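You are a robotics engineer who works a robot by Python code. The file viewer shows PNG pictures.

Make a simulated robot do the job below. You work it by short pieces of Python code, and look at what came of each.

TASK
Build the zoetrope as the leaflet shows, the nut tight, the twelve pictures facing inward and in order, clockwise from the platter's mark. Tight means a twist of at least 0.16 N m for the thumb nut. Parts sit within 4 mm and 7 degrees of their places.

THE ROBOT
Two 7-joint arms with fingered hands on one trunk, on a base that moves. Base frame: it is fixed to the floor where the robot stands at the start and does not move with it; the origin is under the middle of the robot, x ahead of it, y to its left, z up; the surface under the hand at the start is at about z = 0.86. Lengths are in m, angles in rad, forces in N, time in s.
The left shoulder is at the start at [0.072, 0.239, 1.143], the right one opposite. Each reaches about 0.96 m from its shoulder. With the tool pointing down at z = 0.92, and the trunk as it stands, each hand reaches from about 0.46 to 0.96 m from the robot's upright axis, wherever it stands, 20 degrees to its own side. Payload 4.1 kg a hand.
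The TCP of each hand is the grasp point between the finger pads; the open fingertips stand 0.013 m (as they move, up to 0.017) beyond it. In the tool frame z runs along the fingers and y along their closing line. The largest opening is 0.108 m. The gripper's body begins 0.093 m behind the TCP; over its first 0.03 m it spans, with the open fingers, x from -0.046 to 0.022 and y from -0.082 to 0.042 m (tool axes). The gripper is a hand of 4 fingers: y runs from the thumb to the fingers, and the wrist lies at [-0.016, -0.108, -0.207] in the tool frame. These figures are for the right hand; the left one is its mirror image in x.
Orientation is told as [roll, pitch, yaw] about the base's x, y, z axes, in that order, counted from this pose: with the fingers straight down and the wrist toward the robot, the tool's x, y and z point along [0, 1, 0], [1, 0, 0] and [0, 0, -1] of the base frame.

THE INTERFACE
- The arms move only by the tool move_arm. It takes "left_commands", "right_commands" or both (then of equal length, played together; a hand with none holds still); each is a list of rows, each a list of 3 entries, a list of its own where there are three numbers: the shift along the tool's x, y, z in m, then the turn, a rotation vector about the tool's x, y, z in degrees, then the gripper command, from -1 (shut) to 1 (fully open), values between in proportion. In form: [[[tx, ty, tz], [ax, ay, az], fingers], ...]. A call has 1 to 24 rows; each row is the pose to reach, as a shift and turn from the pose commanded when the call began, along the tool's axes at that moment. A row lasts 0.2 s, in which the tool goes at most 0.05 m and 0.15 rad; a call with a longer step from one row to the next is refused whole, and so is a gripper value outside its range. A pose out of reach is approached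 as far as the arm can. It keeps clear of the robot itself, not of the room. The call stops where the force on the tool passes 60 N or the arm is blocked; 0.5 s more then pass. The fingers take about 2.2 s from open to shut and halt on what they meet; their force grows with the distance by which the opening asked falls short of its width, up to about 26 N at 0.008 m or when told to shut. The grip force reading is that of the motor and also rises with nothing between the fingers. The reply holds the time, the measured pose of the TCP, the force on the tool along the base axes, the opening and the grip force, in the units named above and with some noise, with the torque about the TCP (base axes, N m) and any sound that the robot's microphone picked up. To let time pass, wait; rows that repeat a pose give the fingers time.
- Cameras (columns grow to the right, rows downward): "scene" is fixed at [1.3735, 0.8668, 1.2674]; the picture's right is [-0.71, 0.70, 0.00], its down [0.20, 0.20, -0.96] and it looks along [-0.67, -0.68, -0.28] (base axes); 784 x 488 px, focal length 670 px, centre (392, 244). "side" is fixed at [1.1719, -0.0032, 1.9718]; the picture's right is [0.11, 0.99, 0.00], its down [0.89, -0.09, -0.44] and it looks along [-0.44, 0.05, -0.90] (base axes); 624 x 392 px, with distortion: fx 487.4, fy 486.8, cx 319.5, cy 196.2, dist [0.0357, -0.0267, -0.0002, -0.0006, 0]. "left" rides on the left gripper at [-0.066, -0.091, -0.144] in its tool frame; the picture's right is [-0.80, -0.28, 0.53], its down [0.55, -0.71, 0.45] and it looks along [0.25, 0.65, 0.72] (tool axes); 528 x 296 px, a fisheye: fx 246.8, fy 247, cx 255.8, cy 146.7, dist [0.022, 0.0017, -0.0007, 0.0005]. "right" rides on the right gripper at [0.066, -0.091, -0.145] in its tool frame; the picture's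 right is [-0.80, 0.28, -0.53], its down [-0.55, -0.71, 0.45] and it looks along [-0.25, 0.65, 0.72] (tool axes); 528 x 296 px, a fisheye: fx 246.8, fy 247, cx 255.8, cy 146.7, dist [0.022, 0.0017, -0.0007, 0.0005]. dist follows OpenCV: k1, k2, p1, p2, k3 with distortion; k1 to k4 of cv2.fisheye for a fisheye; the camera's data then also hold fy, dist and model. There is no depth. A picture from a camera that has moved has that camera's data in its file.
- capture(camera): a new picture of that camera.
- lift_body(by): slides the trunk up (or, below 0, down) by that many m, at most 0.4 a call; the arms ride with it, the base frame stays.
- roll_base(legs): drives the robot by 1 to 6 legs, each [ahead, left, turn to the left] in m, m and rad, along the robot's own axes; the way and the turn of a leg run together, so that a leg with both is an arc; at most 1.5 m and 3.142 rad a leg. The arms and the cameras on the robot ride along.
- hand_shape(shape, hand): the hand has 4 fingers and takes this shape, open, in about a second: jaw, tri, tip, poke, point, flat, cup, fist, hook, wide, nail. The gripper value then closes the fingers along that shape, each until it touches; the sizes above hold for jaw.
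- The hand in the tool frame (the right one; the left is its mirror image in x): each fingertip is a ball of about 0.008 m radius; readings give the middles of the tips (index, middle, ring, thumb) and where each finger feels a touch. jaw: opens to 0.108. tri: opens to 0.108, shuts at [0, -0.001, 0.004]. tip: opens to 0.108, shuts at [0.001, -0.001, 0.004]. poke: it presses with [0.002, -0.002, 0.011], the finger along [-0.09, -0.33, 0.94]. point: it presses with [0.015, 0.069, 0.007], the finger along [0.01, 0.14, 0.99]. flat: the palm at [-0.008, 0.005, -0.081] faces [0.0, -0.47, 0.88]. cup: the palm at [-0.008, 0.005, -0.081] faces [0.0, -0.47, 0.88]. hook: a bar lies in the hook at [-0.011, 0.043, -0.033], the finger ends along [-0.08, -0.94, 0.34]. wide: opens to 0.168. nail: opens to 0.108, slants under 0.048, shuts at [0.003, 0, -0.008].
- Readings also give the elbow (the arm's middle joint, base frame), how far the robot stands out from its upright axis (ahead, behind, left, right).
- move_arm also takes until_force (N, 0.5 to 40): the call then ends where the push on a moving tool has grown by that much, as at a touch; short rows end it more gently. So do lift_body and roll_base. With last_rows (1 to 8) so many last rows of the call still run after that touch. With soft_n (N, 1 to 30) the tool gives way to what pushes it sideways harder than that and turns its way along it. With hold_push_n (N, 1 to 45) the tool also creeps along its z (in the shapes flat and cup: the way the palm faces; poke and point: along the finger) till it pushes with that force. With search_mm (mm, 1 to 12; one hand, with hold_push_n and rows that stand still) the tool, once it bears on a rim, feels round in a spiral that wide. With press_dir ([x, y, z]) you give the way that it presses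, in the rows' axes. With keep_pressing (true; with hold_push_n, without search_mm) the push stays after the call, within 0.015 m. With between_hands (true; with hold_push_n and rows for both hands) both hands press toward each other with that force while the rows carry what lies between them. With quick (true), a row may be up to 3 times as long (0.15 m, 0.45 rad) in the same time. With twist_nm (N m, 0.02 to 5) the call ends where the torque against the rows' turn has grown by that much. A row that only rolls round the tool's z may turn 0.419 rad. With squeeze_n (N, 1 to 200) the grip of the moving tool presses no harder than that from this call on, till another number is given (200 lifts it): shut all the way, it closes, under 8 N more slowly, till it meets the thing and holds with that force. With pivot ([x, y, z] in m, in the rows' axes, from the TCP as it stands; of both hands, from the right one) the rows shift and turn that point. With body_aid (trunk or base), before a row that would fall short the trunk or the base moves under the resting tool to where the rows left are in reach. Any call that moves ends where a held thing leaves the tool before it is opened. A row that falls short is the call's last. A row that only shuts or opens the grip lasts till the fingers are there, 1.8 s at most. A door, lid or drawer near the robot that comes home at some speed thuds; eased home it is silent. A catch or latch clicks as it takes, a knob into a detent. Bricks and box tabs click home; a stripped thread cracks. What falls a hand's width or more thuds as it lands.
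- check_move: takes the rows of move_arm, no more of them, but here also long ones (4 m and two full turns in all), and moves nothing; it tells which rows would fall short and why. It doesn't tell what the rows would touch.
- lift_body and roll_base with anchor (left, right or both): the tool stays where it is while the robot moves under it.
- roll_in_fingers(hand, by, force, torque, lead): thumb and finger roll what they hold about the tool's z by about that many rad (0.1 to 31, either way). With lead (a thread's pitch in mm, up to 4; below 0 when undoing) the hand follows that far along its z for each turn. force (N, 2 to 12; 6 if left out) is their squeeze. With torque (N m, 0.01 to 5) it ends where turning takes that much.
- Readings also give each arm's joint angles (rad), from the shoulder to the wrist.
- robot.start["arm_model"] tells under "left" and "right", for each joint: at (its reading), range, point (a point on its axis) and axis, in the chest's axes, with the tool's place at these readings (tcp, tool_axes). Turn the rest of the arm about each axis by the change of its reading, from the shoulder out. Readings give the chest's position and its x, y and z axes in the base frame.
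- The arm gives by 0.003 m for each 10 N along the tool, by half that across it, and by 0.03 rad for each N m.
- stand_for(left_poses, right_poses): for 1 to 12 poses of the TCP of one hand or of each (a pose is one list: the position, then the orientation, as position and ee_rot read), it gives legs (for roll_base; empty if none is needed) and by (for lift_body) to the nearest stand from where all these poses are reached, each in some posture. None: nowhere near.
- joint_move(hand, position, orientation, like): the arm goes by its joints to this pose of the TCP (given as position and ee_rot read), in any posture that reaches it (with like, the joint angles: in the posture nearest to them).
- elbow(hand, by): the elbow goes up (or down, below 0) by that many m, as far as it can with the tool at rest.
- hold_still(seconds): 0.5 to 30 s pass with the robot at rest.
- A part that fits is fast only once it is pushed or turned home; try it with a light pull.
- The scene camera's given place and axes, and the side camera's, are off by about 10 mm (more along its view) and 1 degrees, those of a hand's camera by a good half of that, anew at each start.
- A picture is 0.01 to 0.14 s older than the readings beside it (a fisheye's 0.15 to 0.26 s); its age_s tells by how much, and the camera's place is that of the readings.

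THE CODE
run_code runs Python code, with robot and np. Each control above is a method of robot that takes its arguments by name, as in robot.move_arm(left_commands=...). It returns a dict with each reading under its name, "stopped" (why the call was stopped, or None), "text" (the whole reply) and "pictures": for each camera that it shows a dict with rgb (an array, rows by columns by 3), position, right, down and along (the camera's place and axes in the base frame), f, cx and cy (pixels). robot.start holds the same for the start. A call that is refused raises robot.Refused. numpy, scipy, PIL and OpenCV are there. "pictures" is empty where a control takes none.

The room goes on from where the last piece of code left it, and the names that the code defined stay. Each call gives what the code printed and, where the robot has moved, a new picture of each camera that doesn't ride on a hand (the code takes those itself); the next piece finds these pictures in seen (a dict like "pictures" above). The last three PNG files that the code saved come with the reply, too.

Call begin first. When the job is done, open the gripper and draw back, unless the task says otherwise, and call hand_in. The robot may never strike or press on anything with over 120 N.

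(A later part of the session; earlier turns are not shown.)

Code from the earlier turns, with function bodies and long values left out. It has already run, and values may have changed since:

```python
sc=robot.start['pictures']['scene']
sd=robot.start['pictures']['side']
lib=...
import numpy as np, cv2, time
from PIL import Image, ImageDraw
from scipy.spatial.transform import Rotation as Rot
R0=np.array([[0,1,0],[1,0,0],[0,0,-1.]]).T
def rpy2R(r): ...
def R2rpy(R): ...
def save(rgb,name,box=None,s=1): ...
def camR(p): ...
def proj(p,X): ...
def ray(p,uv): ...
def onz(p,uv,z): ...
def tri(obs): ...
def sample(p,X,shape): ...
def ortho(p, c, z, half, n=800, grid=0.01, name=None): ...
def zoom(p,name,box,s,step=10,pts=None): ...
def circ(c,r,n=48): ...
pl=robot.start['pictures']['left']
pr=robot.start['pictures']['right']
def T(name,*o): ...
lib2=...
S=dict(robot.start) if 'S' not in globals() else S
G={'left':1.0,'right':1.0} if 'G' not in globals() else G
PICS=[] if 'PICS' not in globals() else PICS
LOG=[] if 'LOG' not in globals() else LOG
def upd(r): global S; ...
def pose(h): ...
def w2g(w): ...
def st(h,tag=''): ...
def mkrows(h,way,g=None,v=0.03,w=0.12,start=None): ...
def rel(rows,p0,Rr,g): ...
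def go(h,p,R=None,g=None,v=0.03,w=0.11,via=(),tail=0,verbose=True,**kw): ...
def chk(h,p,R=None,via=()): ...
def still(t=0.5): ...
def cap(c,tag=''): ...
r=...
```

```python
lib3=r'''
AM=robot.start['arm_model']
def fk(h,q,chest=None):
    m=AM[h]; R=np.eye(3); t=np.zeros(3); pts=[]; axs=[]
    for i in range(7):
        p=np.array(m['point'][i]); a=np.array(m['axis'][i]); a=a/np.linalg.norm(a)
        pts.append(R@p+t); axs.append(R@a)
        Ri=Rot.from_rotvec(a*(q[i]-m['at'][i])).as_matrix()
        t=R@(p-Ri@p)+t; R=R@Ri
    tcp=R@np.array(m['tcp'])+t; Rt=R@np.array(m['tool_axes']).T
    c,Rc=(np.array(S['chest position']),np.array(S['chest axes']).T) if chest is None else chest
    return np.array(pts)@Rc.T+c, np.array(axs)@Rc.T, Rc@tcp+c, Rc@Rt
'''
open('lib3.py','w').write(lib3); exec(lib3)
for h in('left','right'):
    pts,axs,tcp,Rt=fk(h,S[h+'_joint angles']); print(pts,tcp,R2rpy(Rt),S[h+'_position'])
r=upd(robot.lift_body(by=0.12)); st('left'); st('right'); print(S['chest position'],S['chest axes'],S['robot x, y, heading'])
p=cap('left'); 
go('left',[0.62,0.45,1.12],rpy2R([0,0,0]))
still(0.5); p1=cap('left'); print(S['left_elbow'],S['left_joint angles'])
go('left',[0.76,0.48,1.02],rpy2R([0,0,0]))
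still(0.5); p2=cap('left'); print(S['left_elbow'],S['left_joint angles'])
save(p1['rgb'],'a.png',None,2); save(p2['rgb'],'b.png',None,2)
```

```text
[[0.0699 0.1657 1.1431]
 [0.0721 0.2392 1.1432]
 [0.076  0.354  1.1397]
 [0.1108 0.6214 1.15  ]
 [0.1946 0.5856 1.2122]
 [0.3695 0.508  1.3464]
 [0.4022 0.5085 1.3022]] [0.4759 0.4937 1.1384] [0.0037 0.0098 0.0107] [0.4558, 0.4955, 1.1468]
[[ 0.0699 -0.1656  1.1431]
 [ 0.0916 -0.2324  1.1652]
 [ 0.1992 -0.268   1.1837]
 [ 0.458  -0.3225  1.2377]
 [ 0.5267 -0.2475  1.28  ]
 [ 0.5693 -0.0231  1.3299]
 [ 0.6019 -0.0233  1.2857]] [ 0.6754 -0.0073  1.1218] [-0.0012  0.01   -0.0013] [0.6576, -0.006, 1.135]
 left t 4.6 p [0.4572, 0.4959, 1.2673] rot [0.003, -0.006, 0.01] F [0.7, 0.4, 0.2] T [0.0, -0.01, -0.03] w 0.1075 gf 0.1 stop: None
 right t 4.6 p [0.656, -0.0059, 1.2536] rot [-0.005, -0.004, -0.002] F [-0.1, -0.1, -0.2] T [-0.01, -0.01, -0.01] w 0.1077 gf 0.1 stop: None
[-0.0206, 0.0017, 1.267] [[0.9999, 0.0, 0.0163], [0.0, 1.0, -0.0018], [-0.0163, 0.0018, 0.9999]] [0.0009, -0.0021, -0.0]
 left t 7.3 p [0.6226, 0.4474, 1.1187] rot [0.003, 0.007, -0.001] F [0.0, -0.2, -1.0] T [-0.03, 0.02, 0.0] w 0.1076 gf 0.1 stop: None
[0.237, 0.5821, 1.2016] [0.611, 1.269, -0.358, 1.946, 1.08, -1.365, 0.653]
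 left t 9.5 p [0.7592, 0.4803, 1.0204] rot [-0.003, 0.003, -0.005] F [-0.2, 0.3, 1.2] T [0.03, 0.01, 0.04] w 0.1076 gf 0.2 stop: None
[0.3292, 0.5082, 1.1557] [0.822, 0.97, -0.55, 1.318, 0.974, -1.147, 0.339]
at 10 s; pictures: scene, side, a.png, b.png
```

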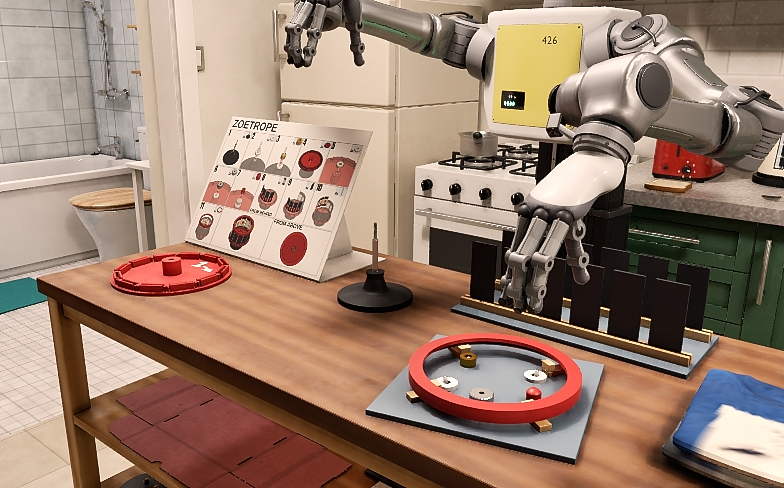

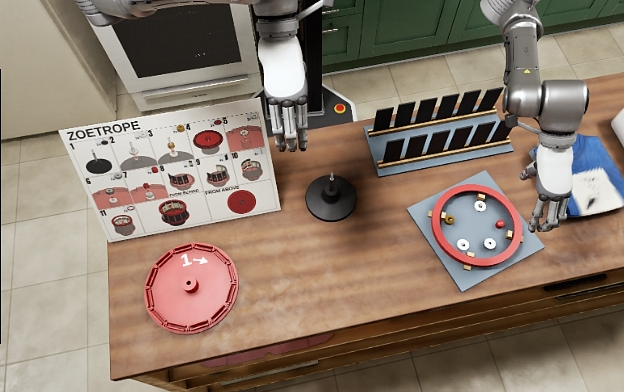

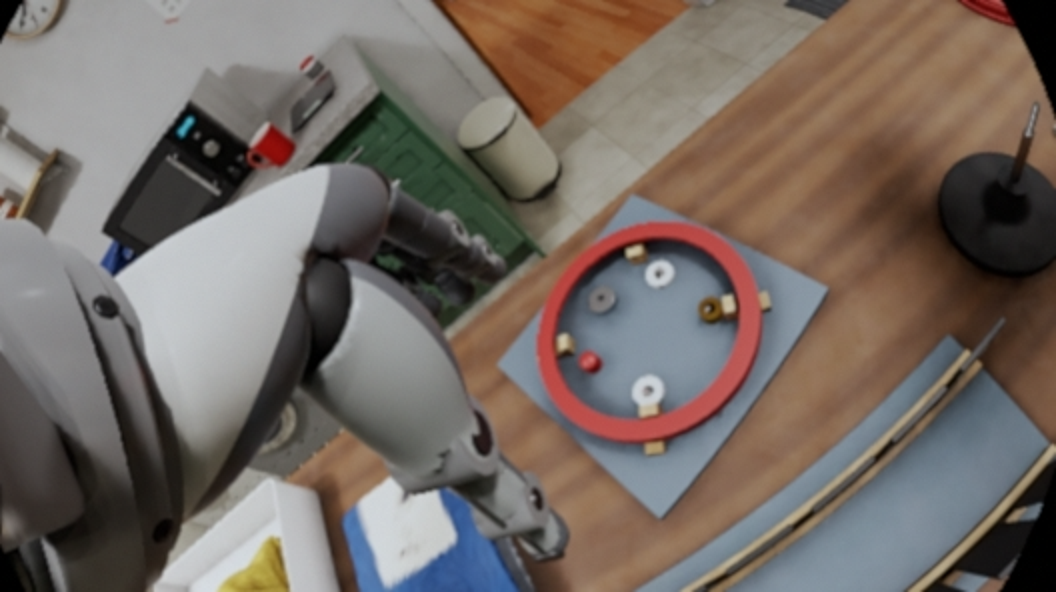

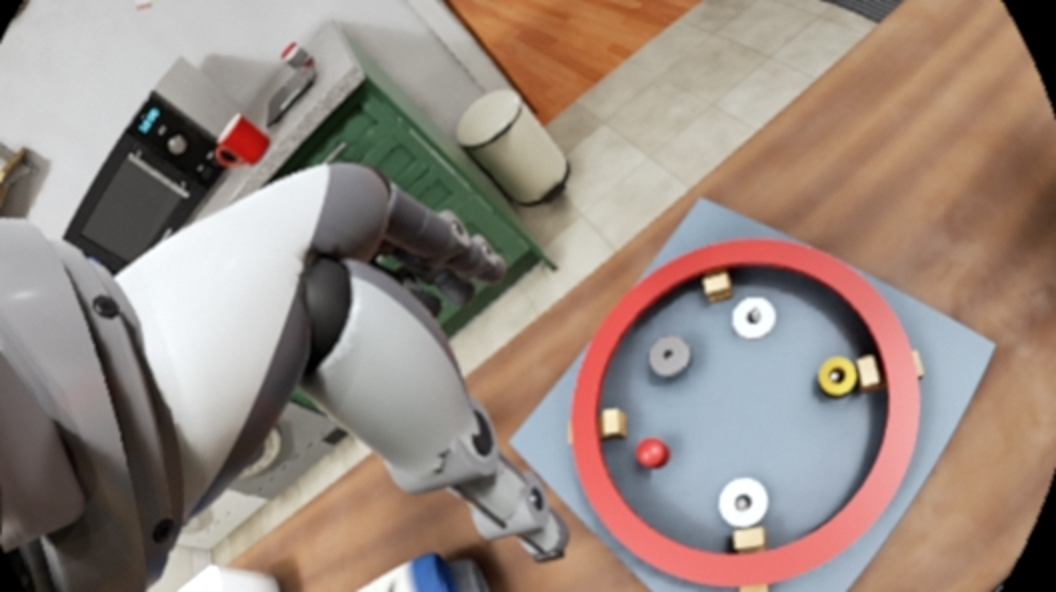

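```python
def sheet(ps,name,cols=2,s=1):
    H,W=ps[0]['rgb'].shape[:2]; rows=(len(ps)+cols-1)//cols
    im=Image.new('RGB',(int(W*s)*cols,int(H*s)*rows))
    for i,p in enumerate(ps):
        t=Image.fromarray(p['rgb']).resize((int(W*s),int(H*s)),Image.BICUBIC); ImageDraw.Draw(t).text((3,3),str(p.get('id')),fill=(255,255,0))
        im.paste(t,((i%cols)*int(W*s),(i//cols)*int(H*s)))
    im.save(name)
def visit(h,pos,rpy,tag=''):
    t=chk(h,pos,rpy2R(rpy))
    if not t.startswith('every row'):
        print('skip',pos,rpy,t[:300]); return None
    go(h,pos,rpy2R(rpy),verbose=False); still(0.6); p=cap(h,tag)
    print(p['id'],S[h+'_position'],S[h+'_ee_rot'],'elbow',S[h+'_elbow'],S[h+'_joint angles'])
    return p
L=[]
for pos,rpy in [([0.78,0.46,0.97],[0,0,0]),([0.78,0.45,1.0],[0,0,-0.6]),([0.76,0.42,1.02],[0,0,-1.2]),([0.74,0.44,1.04],[0,0.35,-0.5]),([0.76,0.48,1.03],[0,0,0.5]),([0.72,0.50,1.05],[0,0,0.9]),([0.74,0.50,1.04],[0.4,0,0]),([0.76,0.44,1.02],[-0.35,0,0]),([0.76,0.48,1.03],[0,-0.45,0])]:
    p=visit('left',pos,rpy,'tray')
    if p: L.append(p)
sheet(L,'a.png',3)
```

```text
3 [0.7805, 0.4616, 0.9696] [0.0, -0.002, 0.003] elbow [0.3489, 0.4831, 1.1319] [0.827, 0.873, -0.593, 1.208, 0.906, -1.063, 0.34]
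4 [0.7784, 0.4484, 0.9988] [0.004, -0.002, -0.6] elbow [0.3774, 0.4705, 1.1753] [0.972, 0.873, -0.55, 0.976, 1.395, -1.169, -0.524]
5 [0.7617, 0.4211, 1.0204] [0.013, -0.004, -1.189] elbow [0.4271, 0.4143, 1.2248] [1.192, 0.761, -0.539, 0.565, 1.583, -1.51, -1.26]
6 [0.741, 0.4392, 1.0402] [-0.011, 0.357, -0.515] elbow [0.3989, 0.451, 1.2191] [1.14, 0.874, -0.737, 0.979, 1.319, -1.487, -0.272]
7 [0.7606, 0.4792, 1.0315] [0.003, 0.003, 0.495] elbow [0.3466, 0.499, 1.1638] [0.88, 0.956, -0.679, 1.363, 0.712, -1.328, 0.958]
8 [0.7175, 0.5017, 1.0516] [0.001, -0.001, 0.9] elbow [0.3366, 0.5081, 1.1625] [0.857, 0.983, -0.656, 1.475, 0.613, -1.616, 1.333]
9 [0.7399, 0.4993, 1.0384] [0.397, 0.003, 0.001] elbow [0.3244, 0.525, 1.1864] [0.897, 1.079, -0.843, 1.496, 0.703, -1.222, 0.506]
10 [0.762, 0.4405, 1.0192] [-0.347, -0.003, 0.007] elbow [0.3278, 0.5136, 1.1615] [0.834, 1.005, -0.562, 1.271, 1.318, -1.031, 0.361]
11 [0.7596, 0.4783, 1.0304] [0.0, -0.446, -0.004] elbow [0.2576, 0.541, 1.1152] [0.543, 1.042, -0.492, 1.574, 0.585, -0.684, 0.658]
at 32 s; pictures: scene, side, a.png
```

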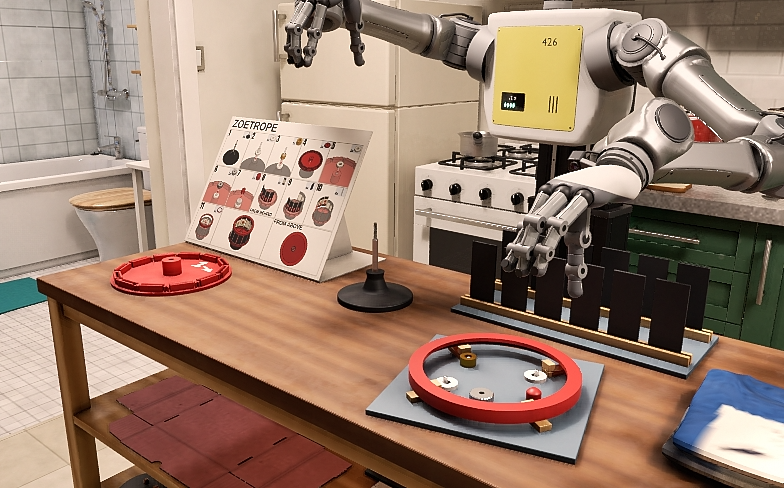

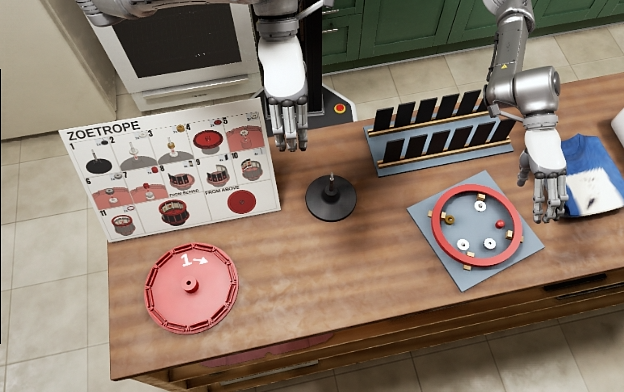

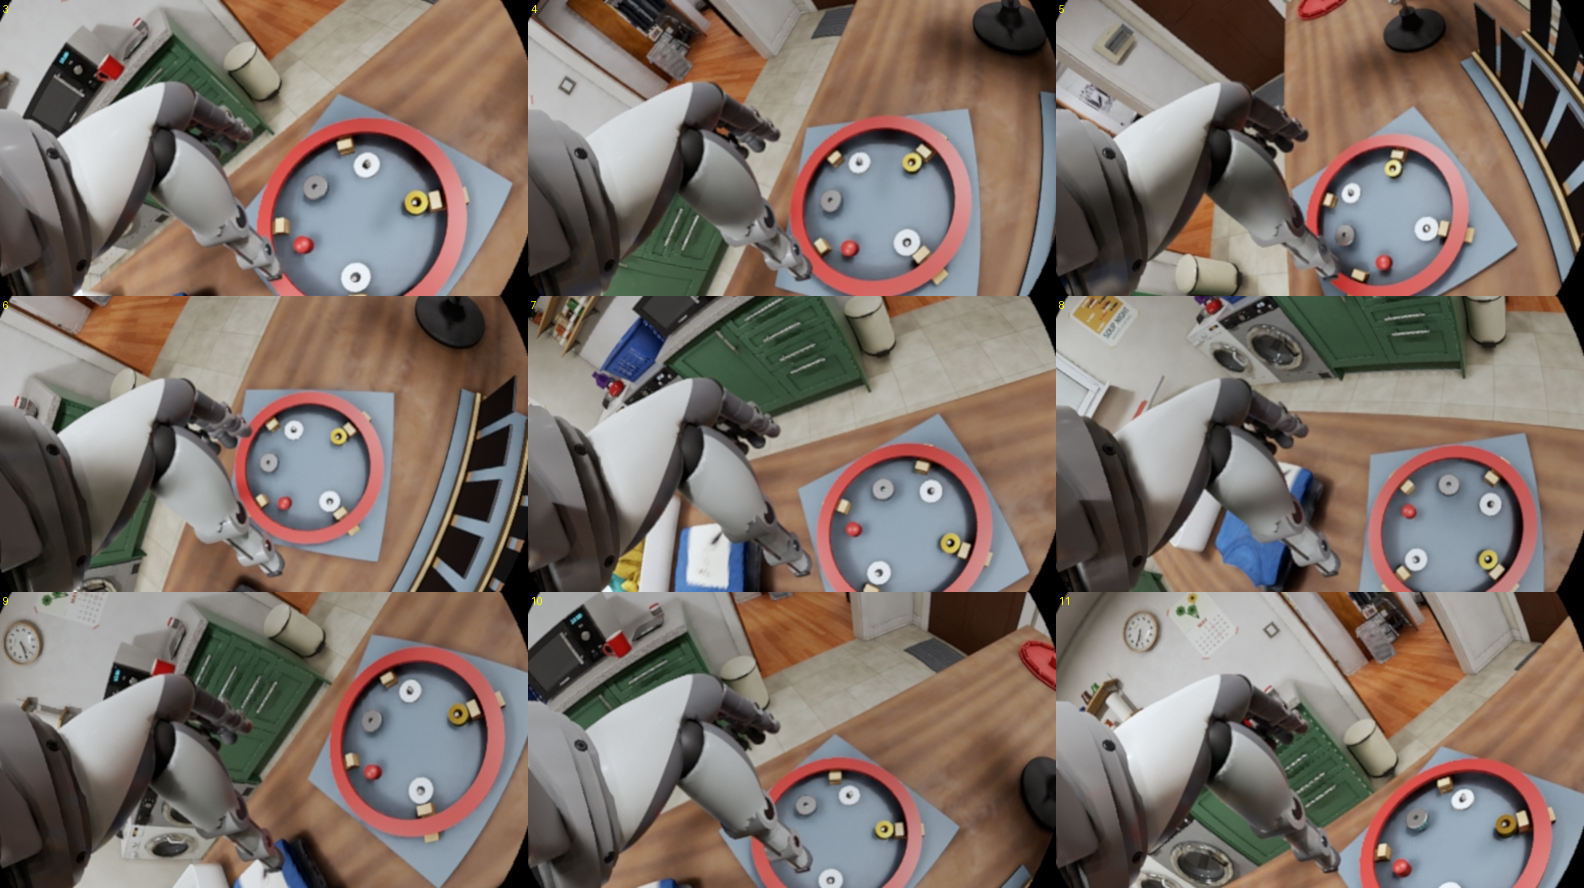

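```python
L=[]
go('left',[0.70,0.50,1.13],rpy2R([0,0,0]),verbose=False)
for pos,rpy in [([0.50,0.54,1.07],[0,-0.3,0]),([0.44,0.55,1.08],[0,-0.5,0]),([0.44,0.42,1.08],[0,-0.5,0]),([0.46,0.32,1.08],[0,-0.5,0]),([0.55,0.36,1.06],[0,-0.3,0]),([0.60,0.25,1.07],[0,-0.2,0])]:
    p=visit('left',pos,rpy,'rack')
    if p: L.append(p)
sheet(L,'a.png',2,1.5)
```

```text
12 [0.5, 0.539, 1.0712] [0.0, -0.298, 0.005] elbow [0.023, 0.6198, 1.2543] [-0.518, 1.508, 0.267, 2.182, 0.782, -0.625, 0.831]
13 [0.4398, 0.5489, 1.0792] [-0.004, -0.5, 0.002] elbow [-0.0746, 0.5875, 1.1828] [-0.738, 1.21, 0.499, 2.304, 0.661, -0.52, 0.693]
14 [0.4391, 0.4208, 1.08] [0.006, -0.5, -0.006] elbow [-0.0103, 0.6172, 1.2694] [-0.768, 1.52, 0.187, 2.47, -0.152, -0.667, 1.593]
skip [0.46, 0.32, 1.08] [0, -0.5, 0] left hand would fall short: row 2 (row 2: joint 1, 4 at its end (1 is at the shoulder); short by 0.052 m and 0.0 rad; the last pose is in reach with the trunk moved by 0.05 m; with body_aid the robot looks for a place from which the rows are in reach)
left fingertips at the last pose, as now bent (b
15 [0.5508, 0.3605, 1.0591] [-0.004, -0.305, 0.005] elbow [0.2251, 0.5281, 1.4571] [-0.927, 2.374, 0.258, 2.18, -0.169, -0.609, 2.435]
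16 [0.6023, 0.2501, 1.0703] [-0.003, -0.196, -0.004] elbow [0.3006, 0.4673, 1.4533] [-1.082, 2.595, 0.653, 2.147, 0.391, -0.693, 2.138]
at 46 s; pictures: scene, side, a.png
```

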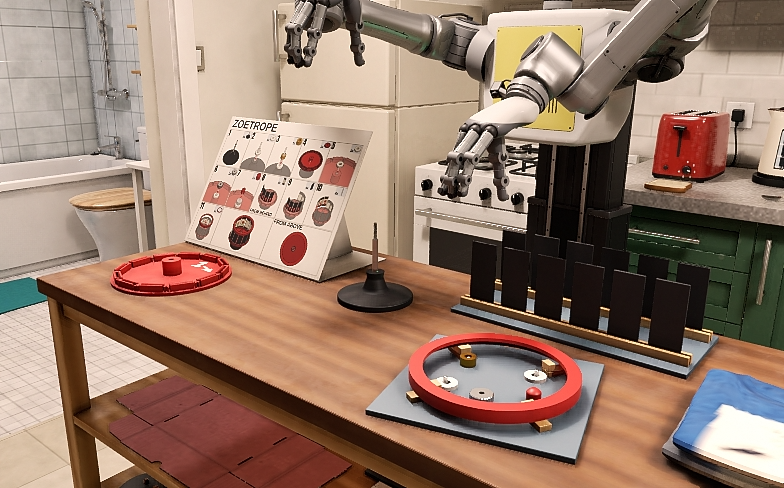

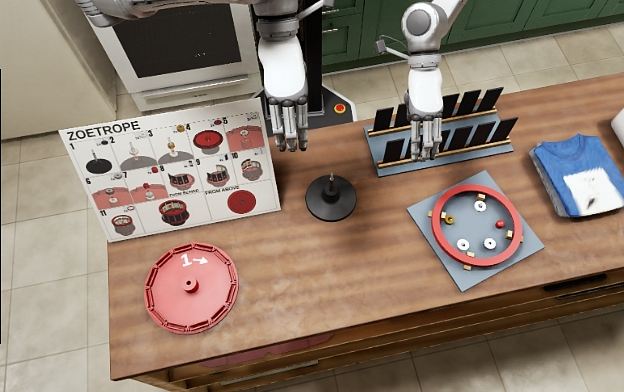

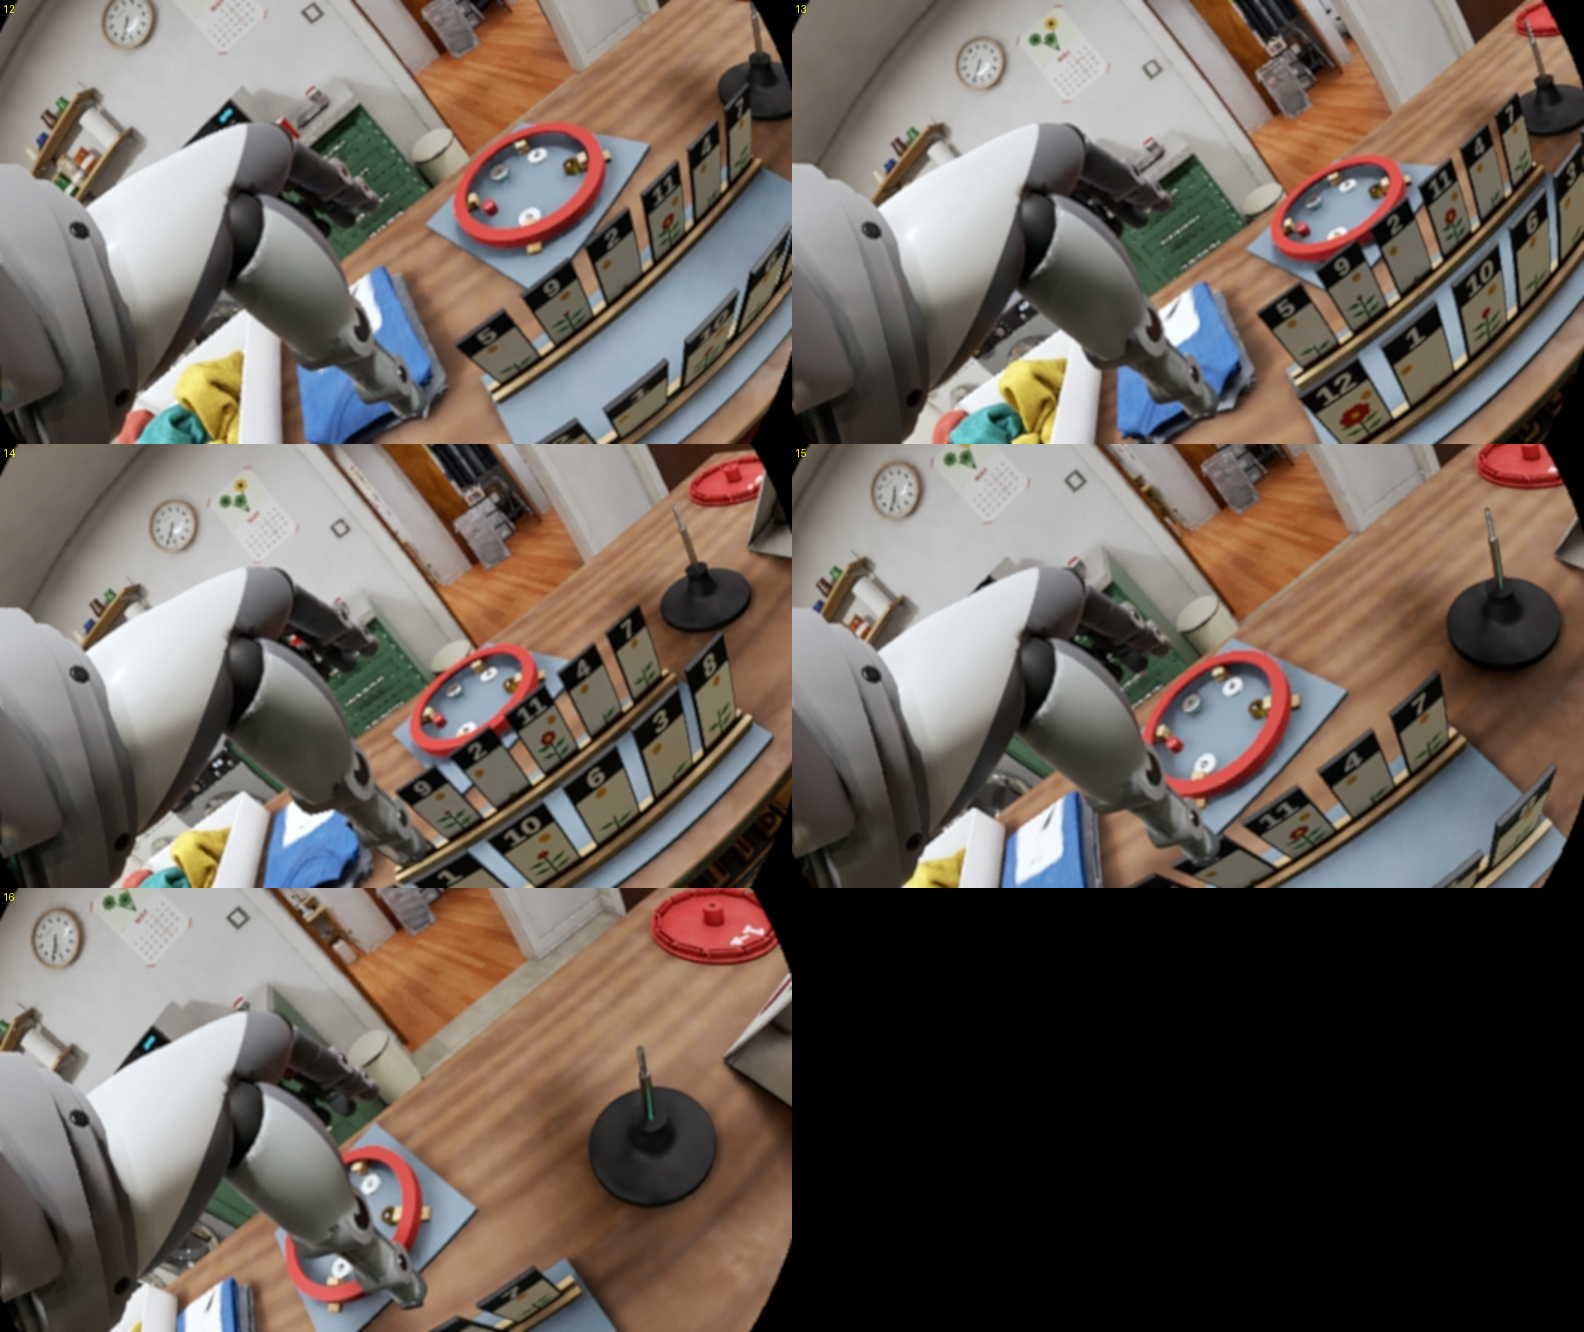

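```python
L=[]
for pos,rpy in [([0.68,0.20,1.06],[0,0,0]),([0.70,0.17,1.04],[0,0,-0.5])]:
    p=visit('left',pos,rpy,'spindle')
    if p: L.append(p)
go('left',[0.70,0.30,1.10],rpy2R([0,0,0]))
go('left',[0.70,0.48,1.10],rpy2R([0,0,0]))
print(S['left_elbow'],S['left_joint angles'])
def segdist(a,b,c,d,n=30):
    s=np.linspace(0,1,n)[:,None]; P=a+(b-a)*s; Q=c+(d-c)*s
    return np.linalg.norm(P[:,None]-Q[None],axis=2).min()
LT=(np.array([0.55,-0.481,1.122]),np.array([0.507,-0.063,1.122]))
def clear(h):
    pts,axs,tcp,Rt=fk(h,S[h+'_joint angles'])
    ch=list(pts[1:])+[tcp]
    return np.round([segdist(ch[i],ch[i+1],*LT) for i in range(len(ch)-1)],3)
print(clear('right'))
for pos,rpy in [([0.80,-0.15,1.15],[0,0,0.8]),([0.78,-0.2,1.12],[0,0,1.2]),([0.75,-0.2,1.12],[0,0.3,1.2]),([0.83,-0.262,0.89],[0,0,0])]:
    print(chk('right',pos,rpy2R(rpy))[:300])
sheet(L,'a.png',2,1.5)
```

```text
skip [0.68, 0.2, 1.06] [0, 0, 0] left hand would fall short: row 1, 2 (row 1: joint 1, 2 at its end (1 is at the shoulder); short by 0.029 m and 0.07 rad; another posture of the arm reaches the last pose; with body_aid the robot looks for a place from which the rows are in reach)
left fingertips at the last pose, as now bent (base 
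skip [0.7, 0.17, 1.04] [0, 0, -0.5] left hand would fall short: row 1, 2 (row 1: joint 1, 2 at its end (1 is at the shoulder); short by 0.043 m and 0.175 rad; another posture of the arm reaches the last pose; with body_aid the robot looks for a place from which the rows are in reach)
left fingertips at the last pose, as now bent (base
  !! stop: None err 0.0364 0.065
halt left t 47.6 p [0.667, 0.2856, 1.0947] rot [0.001, -0.064, 0.008] F [0.9, 0.0, -0.2] T [0.02, 0.04, 0.0] w 0.1076 gf 0.2 stop: None
Traceback (most recent call last):
  File "code8", line 6, in <module>
    go('left',[0.70,0.30,1.10],rpy2R([0,0,0]))
    ~~^^^^^^^^^^^^^^^^^^^^^^^^^^^^^^^^^^^^^^^^
RuntimeError: move fell short: time: 47.6
left_position: [0.667, 0.2856, 1.0947]
left_ee_rot: [0.001, -0.064, 0.008]
left_contact_force: [0.9, 0.0, -0.2]
left_torque: [0.02, 0.04, 0.0]
left_gripper_width: 0.1076
left_gripper_force: 0.2
left_shape: jaw
left_fingertips: [[-0.0094, 0.0606, 0.0036], [0.0105, 0.0623, 0.0044], [0.0283, 0.0627, 0.0007], [0.0072, -0.0608, 0.0015]]
left_joint angles: [-1.182, 2.601, 0.881, 1.885, 0.983,
at 48 s; pictures: scene, side
```

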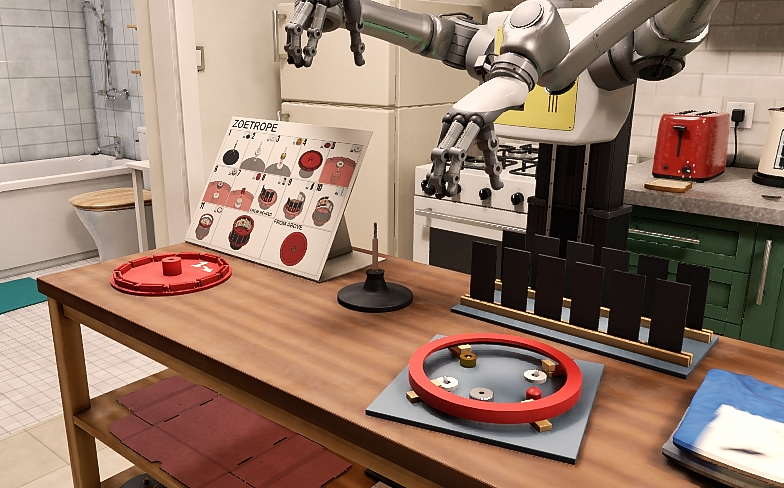

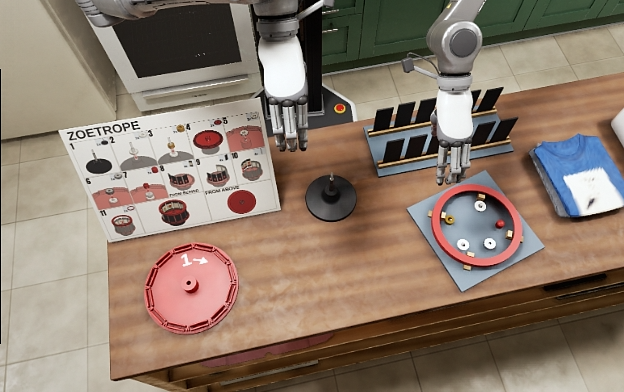

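```python
go('left',[0.62,0.33,1.2],rpy2R([0,-0.1,0]))
QL=[0.9,1.05,-0.7,1.6,0.95,-1.3,0.5]
r=upd(robot.joint_move(hand='left',position=[0.68,0.42,1.2],orientation=[0,0,0],like=QL)); st('left'); print(S['left_elbow'],S['left_joint angles'])
def segdist(a,b,c,d,n=30):
    s=np.linspace(0,1,n)[:,None]; P=a+(b-a)*s; Q=c+(d-c)*s
    return np.linalg.norm(P[:,None]-Q[None],axis=2).min()
LT=(np.array([0.55,-0.481,1.122]),np.array([0.507,-0.063,1.122]))
def clear(h):
    pts,axs,tcp,Rt=fk(h,S[h+'_joint angles'])
    ch=list(pts[1:])+[tcp]
    return np.round([segdist(ch[i],ch[i+1],*LT) for i in range(len(ch)-1)],3)
print(clear('right'))
for pos,rpy in [([0.80,-0.15,1.15],[0,0,0.8]),([0.78,-0.2,1.12],[0,0,1.2]),([0.75,-0.2,1.12],[0,0.3,1.2]),([0.83,-0.262,0.89],[0,0,0])]:
    print(chk('right',pos,rpy2R(rpy))[:300])
```

```text
left t 49.9 p [0.6222, 0.3282, 1.1994] rot [-0.002, -0.092, -0.008] F [0.1, -0.3, -0.3] T [0.02, -0.02, -0.01] w 0.1076 gf 0.1 stop: None
 left t 53.5 p [0.6799, 0.4198, 1.1993] rot [0.001, -0.003, 0.0] F [-0.4, 0.2, 0.2] T [0.0, -0.03, 0.0] w 0.1077 gf 0.1 stop: None
[0.3072, 0.5481, 1.2397] [0.946, 1.19, -0.492, 1.758, 1.129, -1.484, 0.623]
[0.374 0.247 0.247 0.277 0.301 0.214]
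right hand would fall short: row 3 (row 3: joint 7 at its end (1 is at the shoulder); short by 0.074 m and 0.262 rad; another posture of the arm reaches the last pose; with body_aid the robot looks for a place from which the rows are in reach)
right fingertips at the last pose, as now bent (base fra
right hand would fall short: row 3, 4, 5 (row 3: joint 7 at its end (1 is at the shoulder); short by 0.024 m and 0.105 rad; another posture of the arm reaches the last pose; with body_aid the robot looks for a place from which the rows are in reach)
right fingertips at the last pose, as now bent (ba
right hand would fall short: row 3, 4, 5 (row 3: joint 7 at its end (1 is at the shoulder); short by 0.023 m and 0.122 rad; another posture of the arm reaches the last pose; with body_aid the robot looks for a place from which the rows are in reach)
right fingertips at the last pose, as now bent (ba
every row is in reach
right fingertips at the last pose, as now bent (base frame): [[0.893, -0.253, 0.883], [0.894, -0.272, 0.883], [0.894, -0.29, 0.887], [0.771, -0.269, 0.886]]
at 54 s; pictures: scene, side
```

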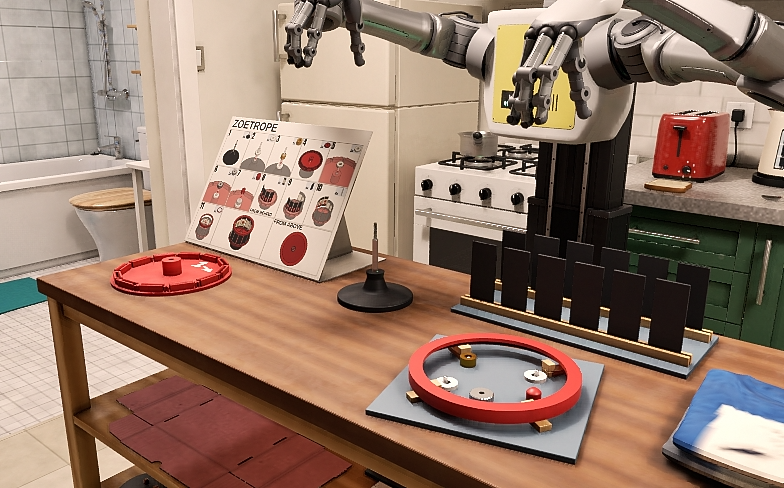

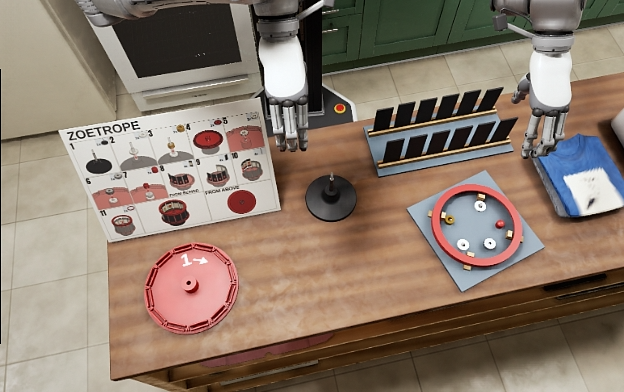

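```python
go('right',[0.70,-0.12,1.32],rpy2R([0,0,0]))
print(S['right_elbow'],S['right_joint angles'])
try:
    r=upd(robot.joint_move(hand='right',position=[0.70,-0.2,1.30],orientation=[0,0,0],like=[1.6,0.8,-0.95,1.4,1.1,-1.6,0.9])); st('right'); print(S['right_elbow'],S['right_joint angles'],clear('right'))
except robot.Refused as e: print('refused',e)
for pos,rpy in [([0.80,-0.15,1.15],[0,0,0.8]),([0.78,-0.2,1.12],[0,0,1.2]),([0.75,-0.2,1.12],[0,0.3,1.2]),([0.83,-0.262,0.89],[0,0,0])]:
    print(chk('right',pos,rpy2R(rpy))[:300])
```

```text
right t 55.6 p [0.7024, -0.1205, 1.3177] rot [0.002, 0.002, -0.003] F [0.0, 0.1, 0.1] T [0.01, -0.03, -0.02] w 0.1077 gf 0.0 stop: None
[0.4338, -0.3803, 1.3775] [1.651, 0.82, -0.887, 1.241, -1.948, 1.607, -2.438]
 right t 60.2 p [0.7015, -0.2004, 1.3003] rot [-0.002, -0.005, -0.003] F [0.3, -0.1, 0.3] T [0.01, -0.01, 0.0] w 0.1078 gf 0.0 stop: None
[0.3996, -0.448, 1.3632] [1.562, 1.016, -1.011, 1.724, 1.258, -1.541, 1.026] [0.395 0.28  0.278 0.283 0.349 0.255]
every row is in reach
right fingertips at the last pose, as now bent (base frame): [[0.833, -0.099, 1.145], [0.848, -0.111, 1.145], [0.861, -0.124, 1.149], [0.76, -0.198, 1.147]]
every row is in reach
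right fingertips at the last pose, as now bent (base frame): [[0.791, -0.139, 1.115], [0.809, -0.145, 1.115], [0.826, -0.151, 1.119], [0.762, -0.258, 1.117]]
every row is in reach
right fingertips at the last pose, as now bent (base frame): [[0.76, -0.143, 1.098], [0.778, -0.148, 1.097], [0.795, -0.154, 1.101], [0.733, -0.257, 1.136]]
every row is in reach
right fingertips at the last pose, as now bent (base frame): [[0.888, -0.251, 0.885], [0.889, -0.27, 0.885], [0.889, -0.288, 0.889], [0.766, -0.268, 0.887]]
at 60 s; pictures: scene, side
```

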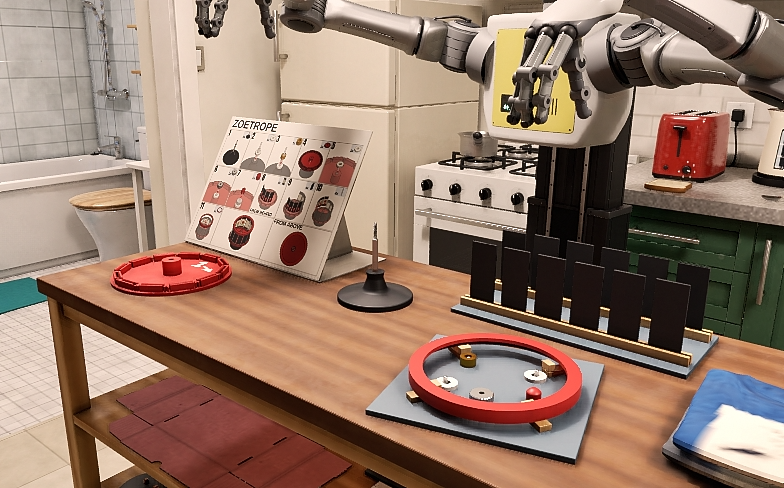

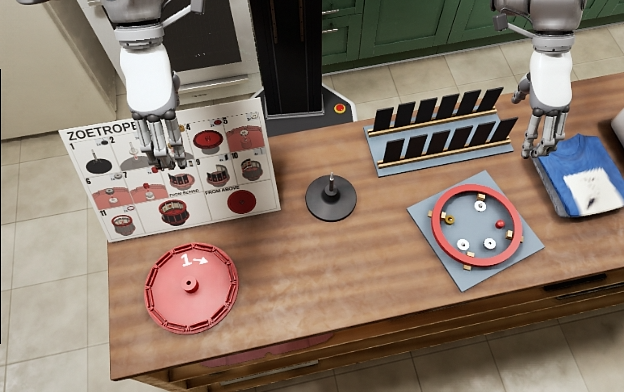

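```python
L=[]
for pos,rpy in [([0.78,-0.2,1.18],[0,0,0.6]),([0.76,-0.22,1.14],[0,0,1.2]),([0.73,-0.26,1.12],[0,0,1.5])]:
    p=visit('right',pos,rpy,'leaflet'); print(clear('right'))
    if p: L.append(p)
sheet(L,'a.png',2,1.5)
```

```text
17 [0.7776, -0.1994, 1.1781] [0.003, 0.001, 0.599] elbow [0.4229, -0.4268, 1.2837] [1.377, 0.883, -0.965, 1.384, 1.435, -1.192, 0.182]
[0.377 0.204 0.187 0.188 0.297 0.27 ]
18 [0.7604, -0.2207, 1.1421] [-0.002, 0.0, 1.203] elbow [0.4313, -0.4149, 1.2739] [1.321, 0.819, -0.84, 1.141, 1.765, -1.354, -0.651]
[0.374 0.185 0.167 0.17  0.287 0.251]
19 [0.7309, -0.259, 1.1191] [0.001, 0.0, 1.497] elbow [0.4244, -0.4249, 1.2597] [1.279, 0.834, -0.785, 1.072, 1.873, -1.534, -0.998]
[0.375 0.181 0.157 0.158 0.266 0.219]
at 67 s; pictures: scene, side, a.png
```

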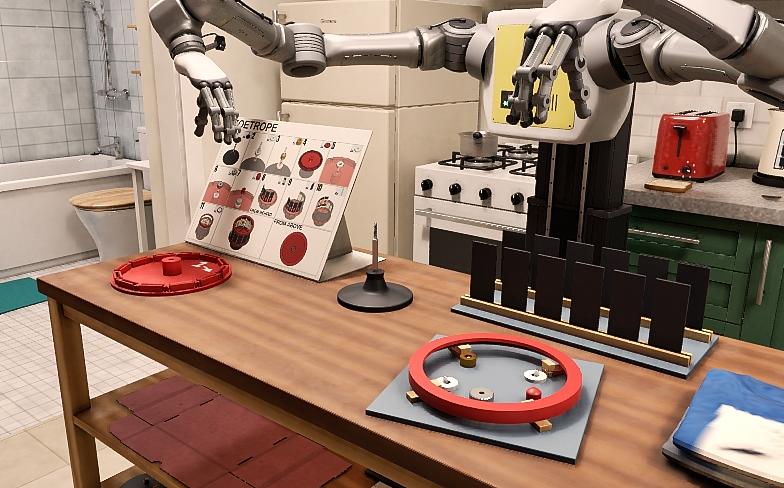

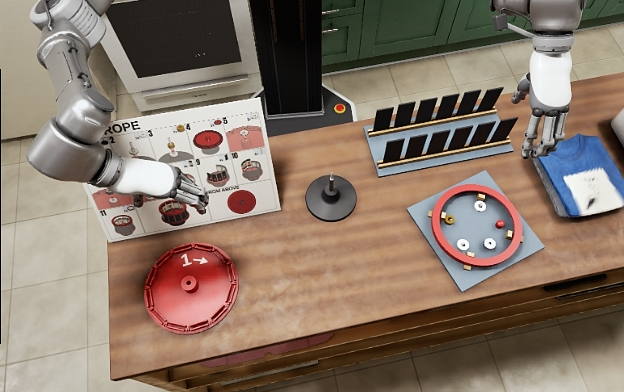

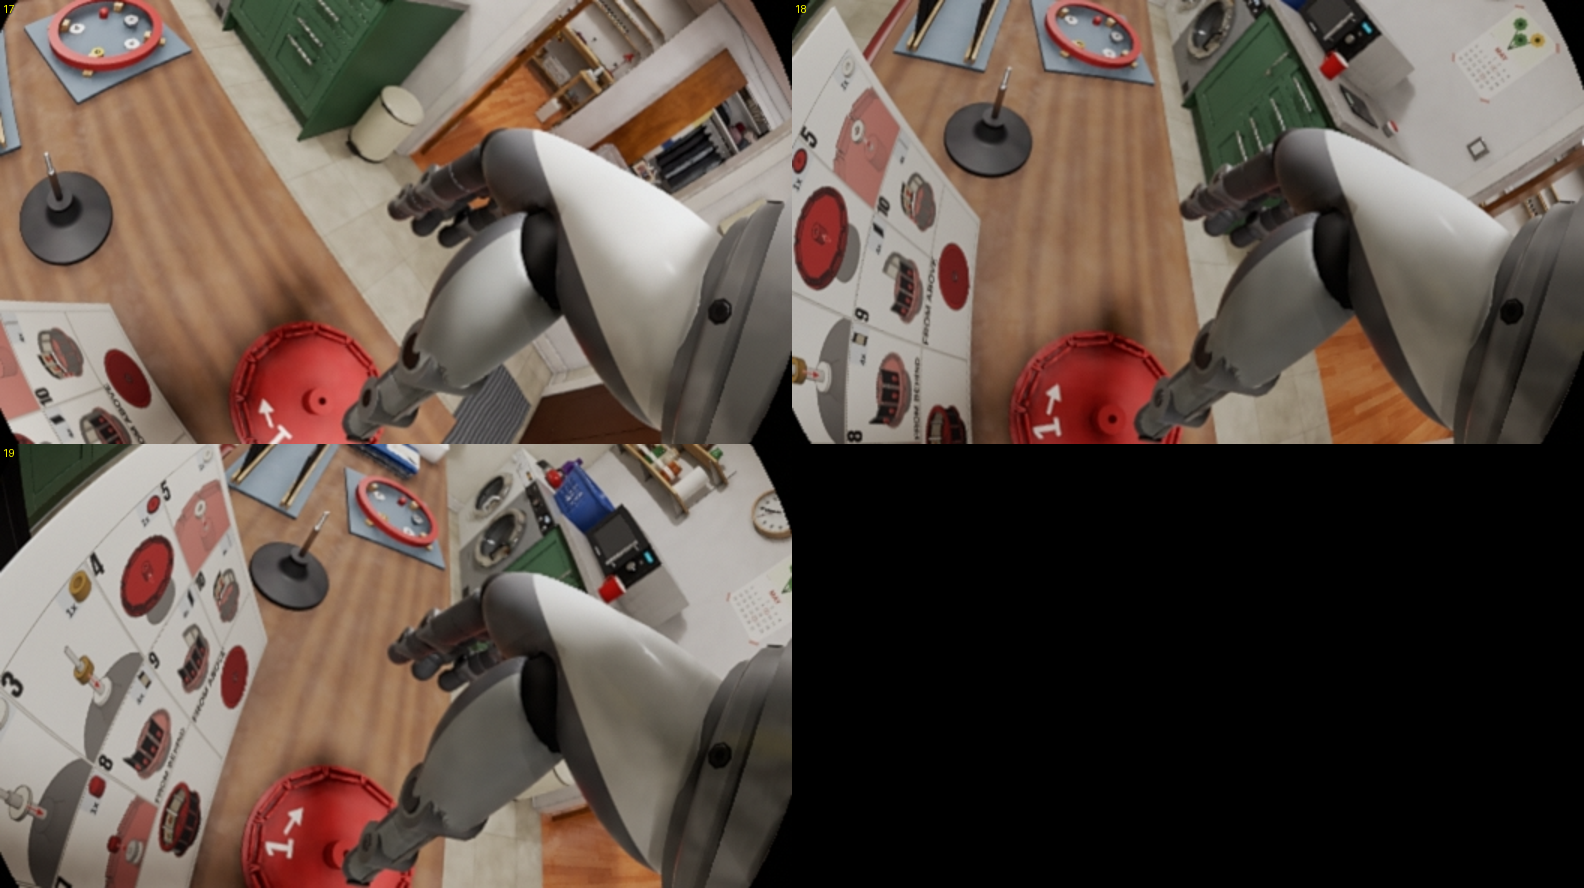

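```python
def RR(yaw,ty=0,tx=0): return Rot.from_euler('x',tx).as_matrix()@Rot.from_euler('y',ty).as_matrix()@rpy2R([0,0,yaw])
for pos,R in [([0.69,-0.26,1.09],RR(1.4,0.35)),([0.68,-0.12,1.08],RR(1.4,0.35))]:
    p=visit('right',pos,R2rpy(R),'leaflet'); print(clear('right'))
    if p: L.append(p)
A=np.array([0.5499,-0.4812,1.1218]);B=np.array([0.5066,-0.0628,1.1209]);C=np.array([0.6571,-0.0465,0.8634])
def flat(p,name):
    u=np.linspace(-0.05,1.05,1300); v=np.linspace(-0.05,1.05,920)
    X=A+u[None,:,None]*(B-A)+v[:,None,None]*(C-B)
    Image.fromarray(sample(p,X,(920,1300))).save(name)
flat(L[-2],'a.png'); flat(L[-1],'b.png')
```

```text
20 [0.6884, -0.2598, 1.0913] [0.342, 0.056, 1.411] elbow [0.4329, -0.4, 1.251] [1.286, 0.77, -0.824, 0.922, 1.951, -1.714, -0.822]
[0.37  0.167 0.139 0.14  0.251 0.182]
21 [0.6809, -0.12, 1.0794] [0.348, 0.063, 1.415] elbow [0.4543, -0.3588, 1.2387] [1.304, 0.646, -0.888, 1.094, 1.937, -1.541, -0.592]
[0.363 0.145 0.126 0.131 0.254 0.19 ]
at 72 s; pictures: scene, side, a.png, b.png
```

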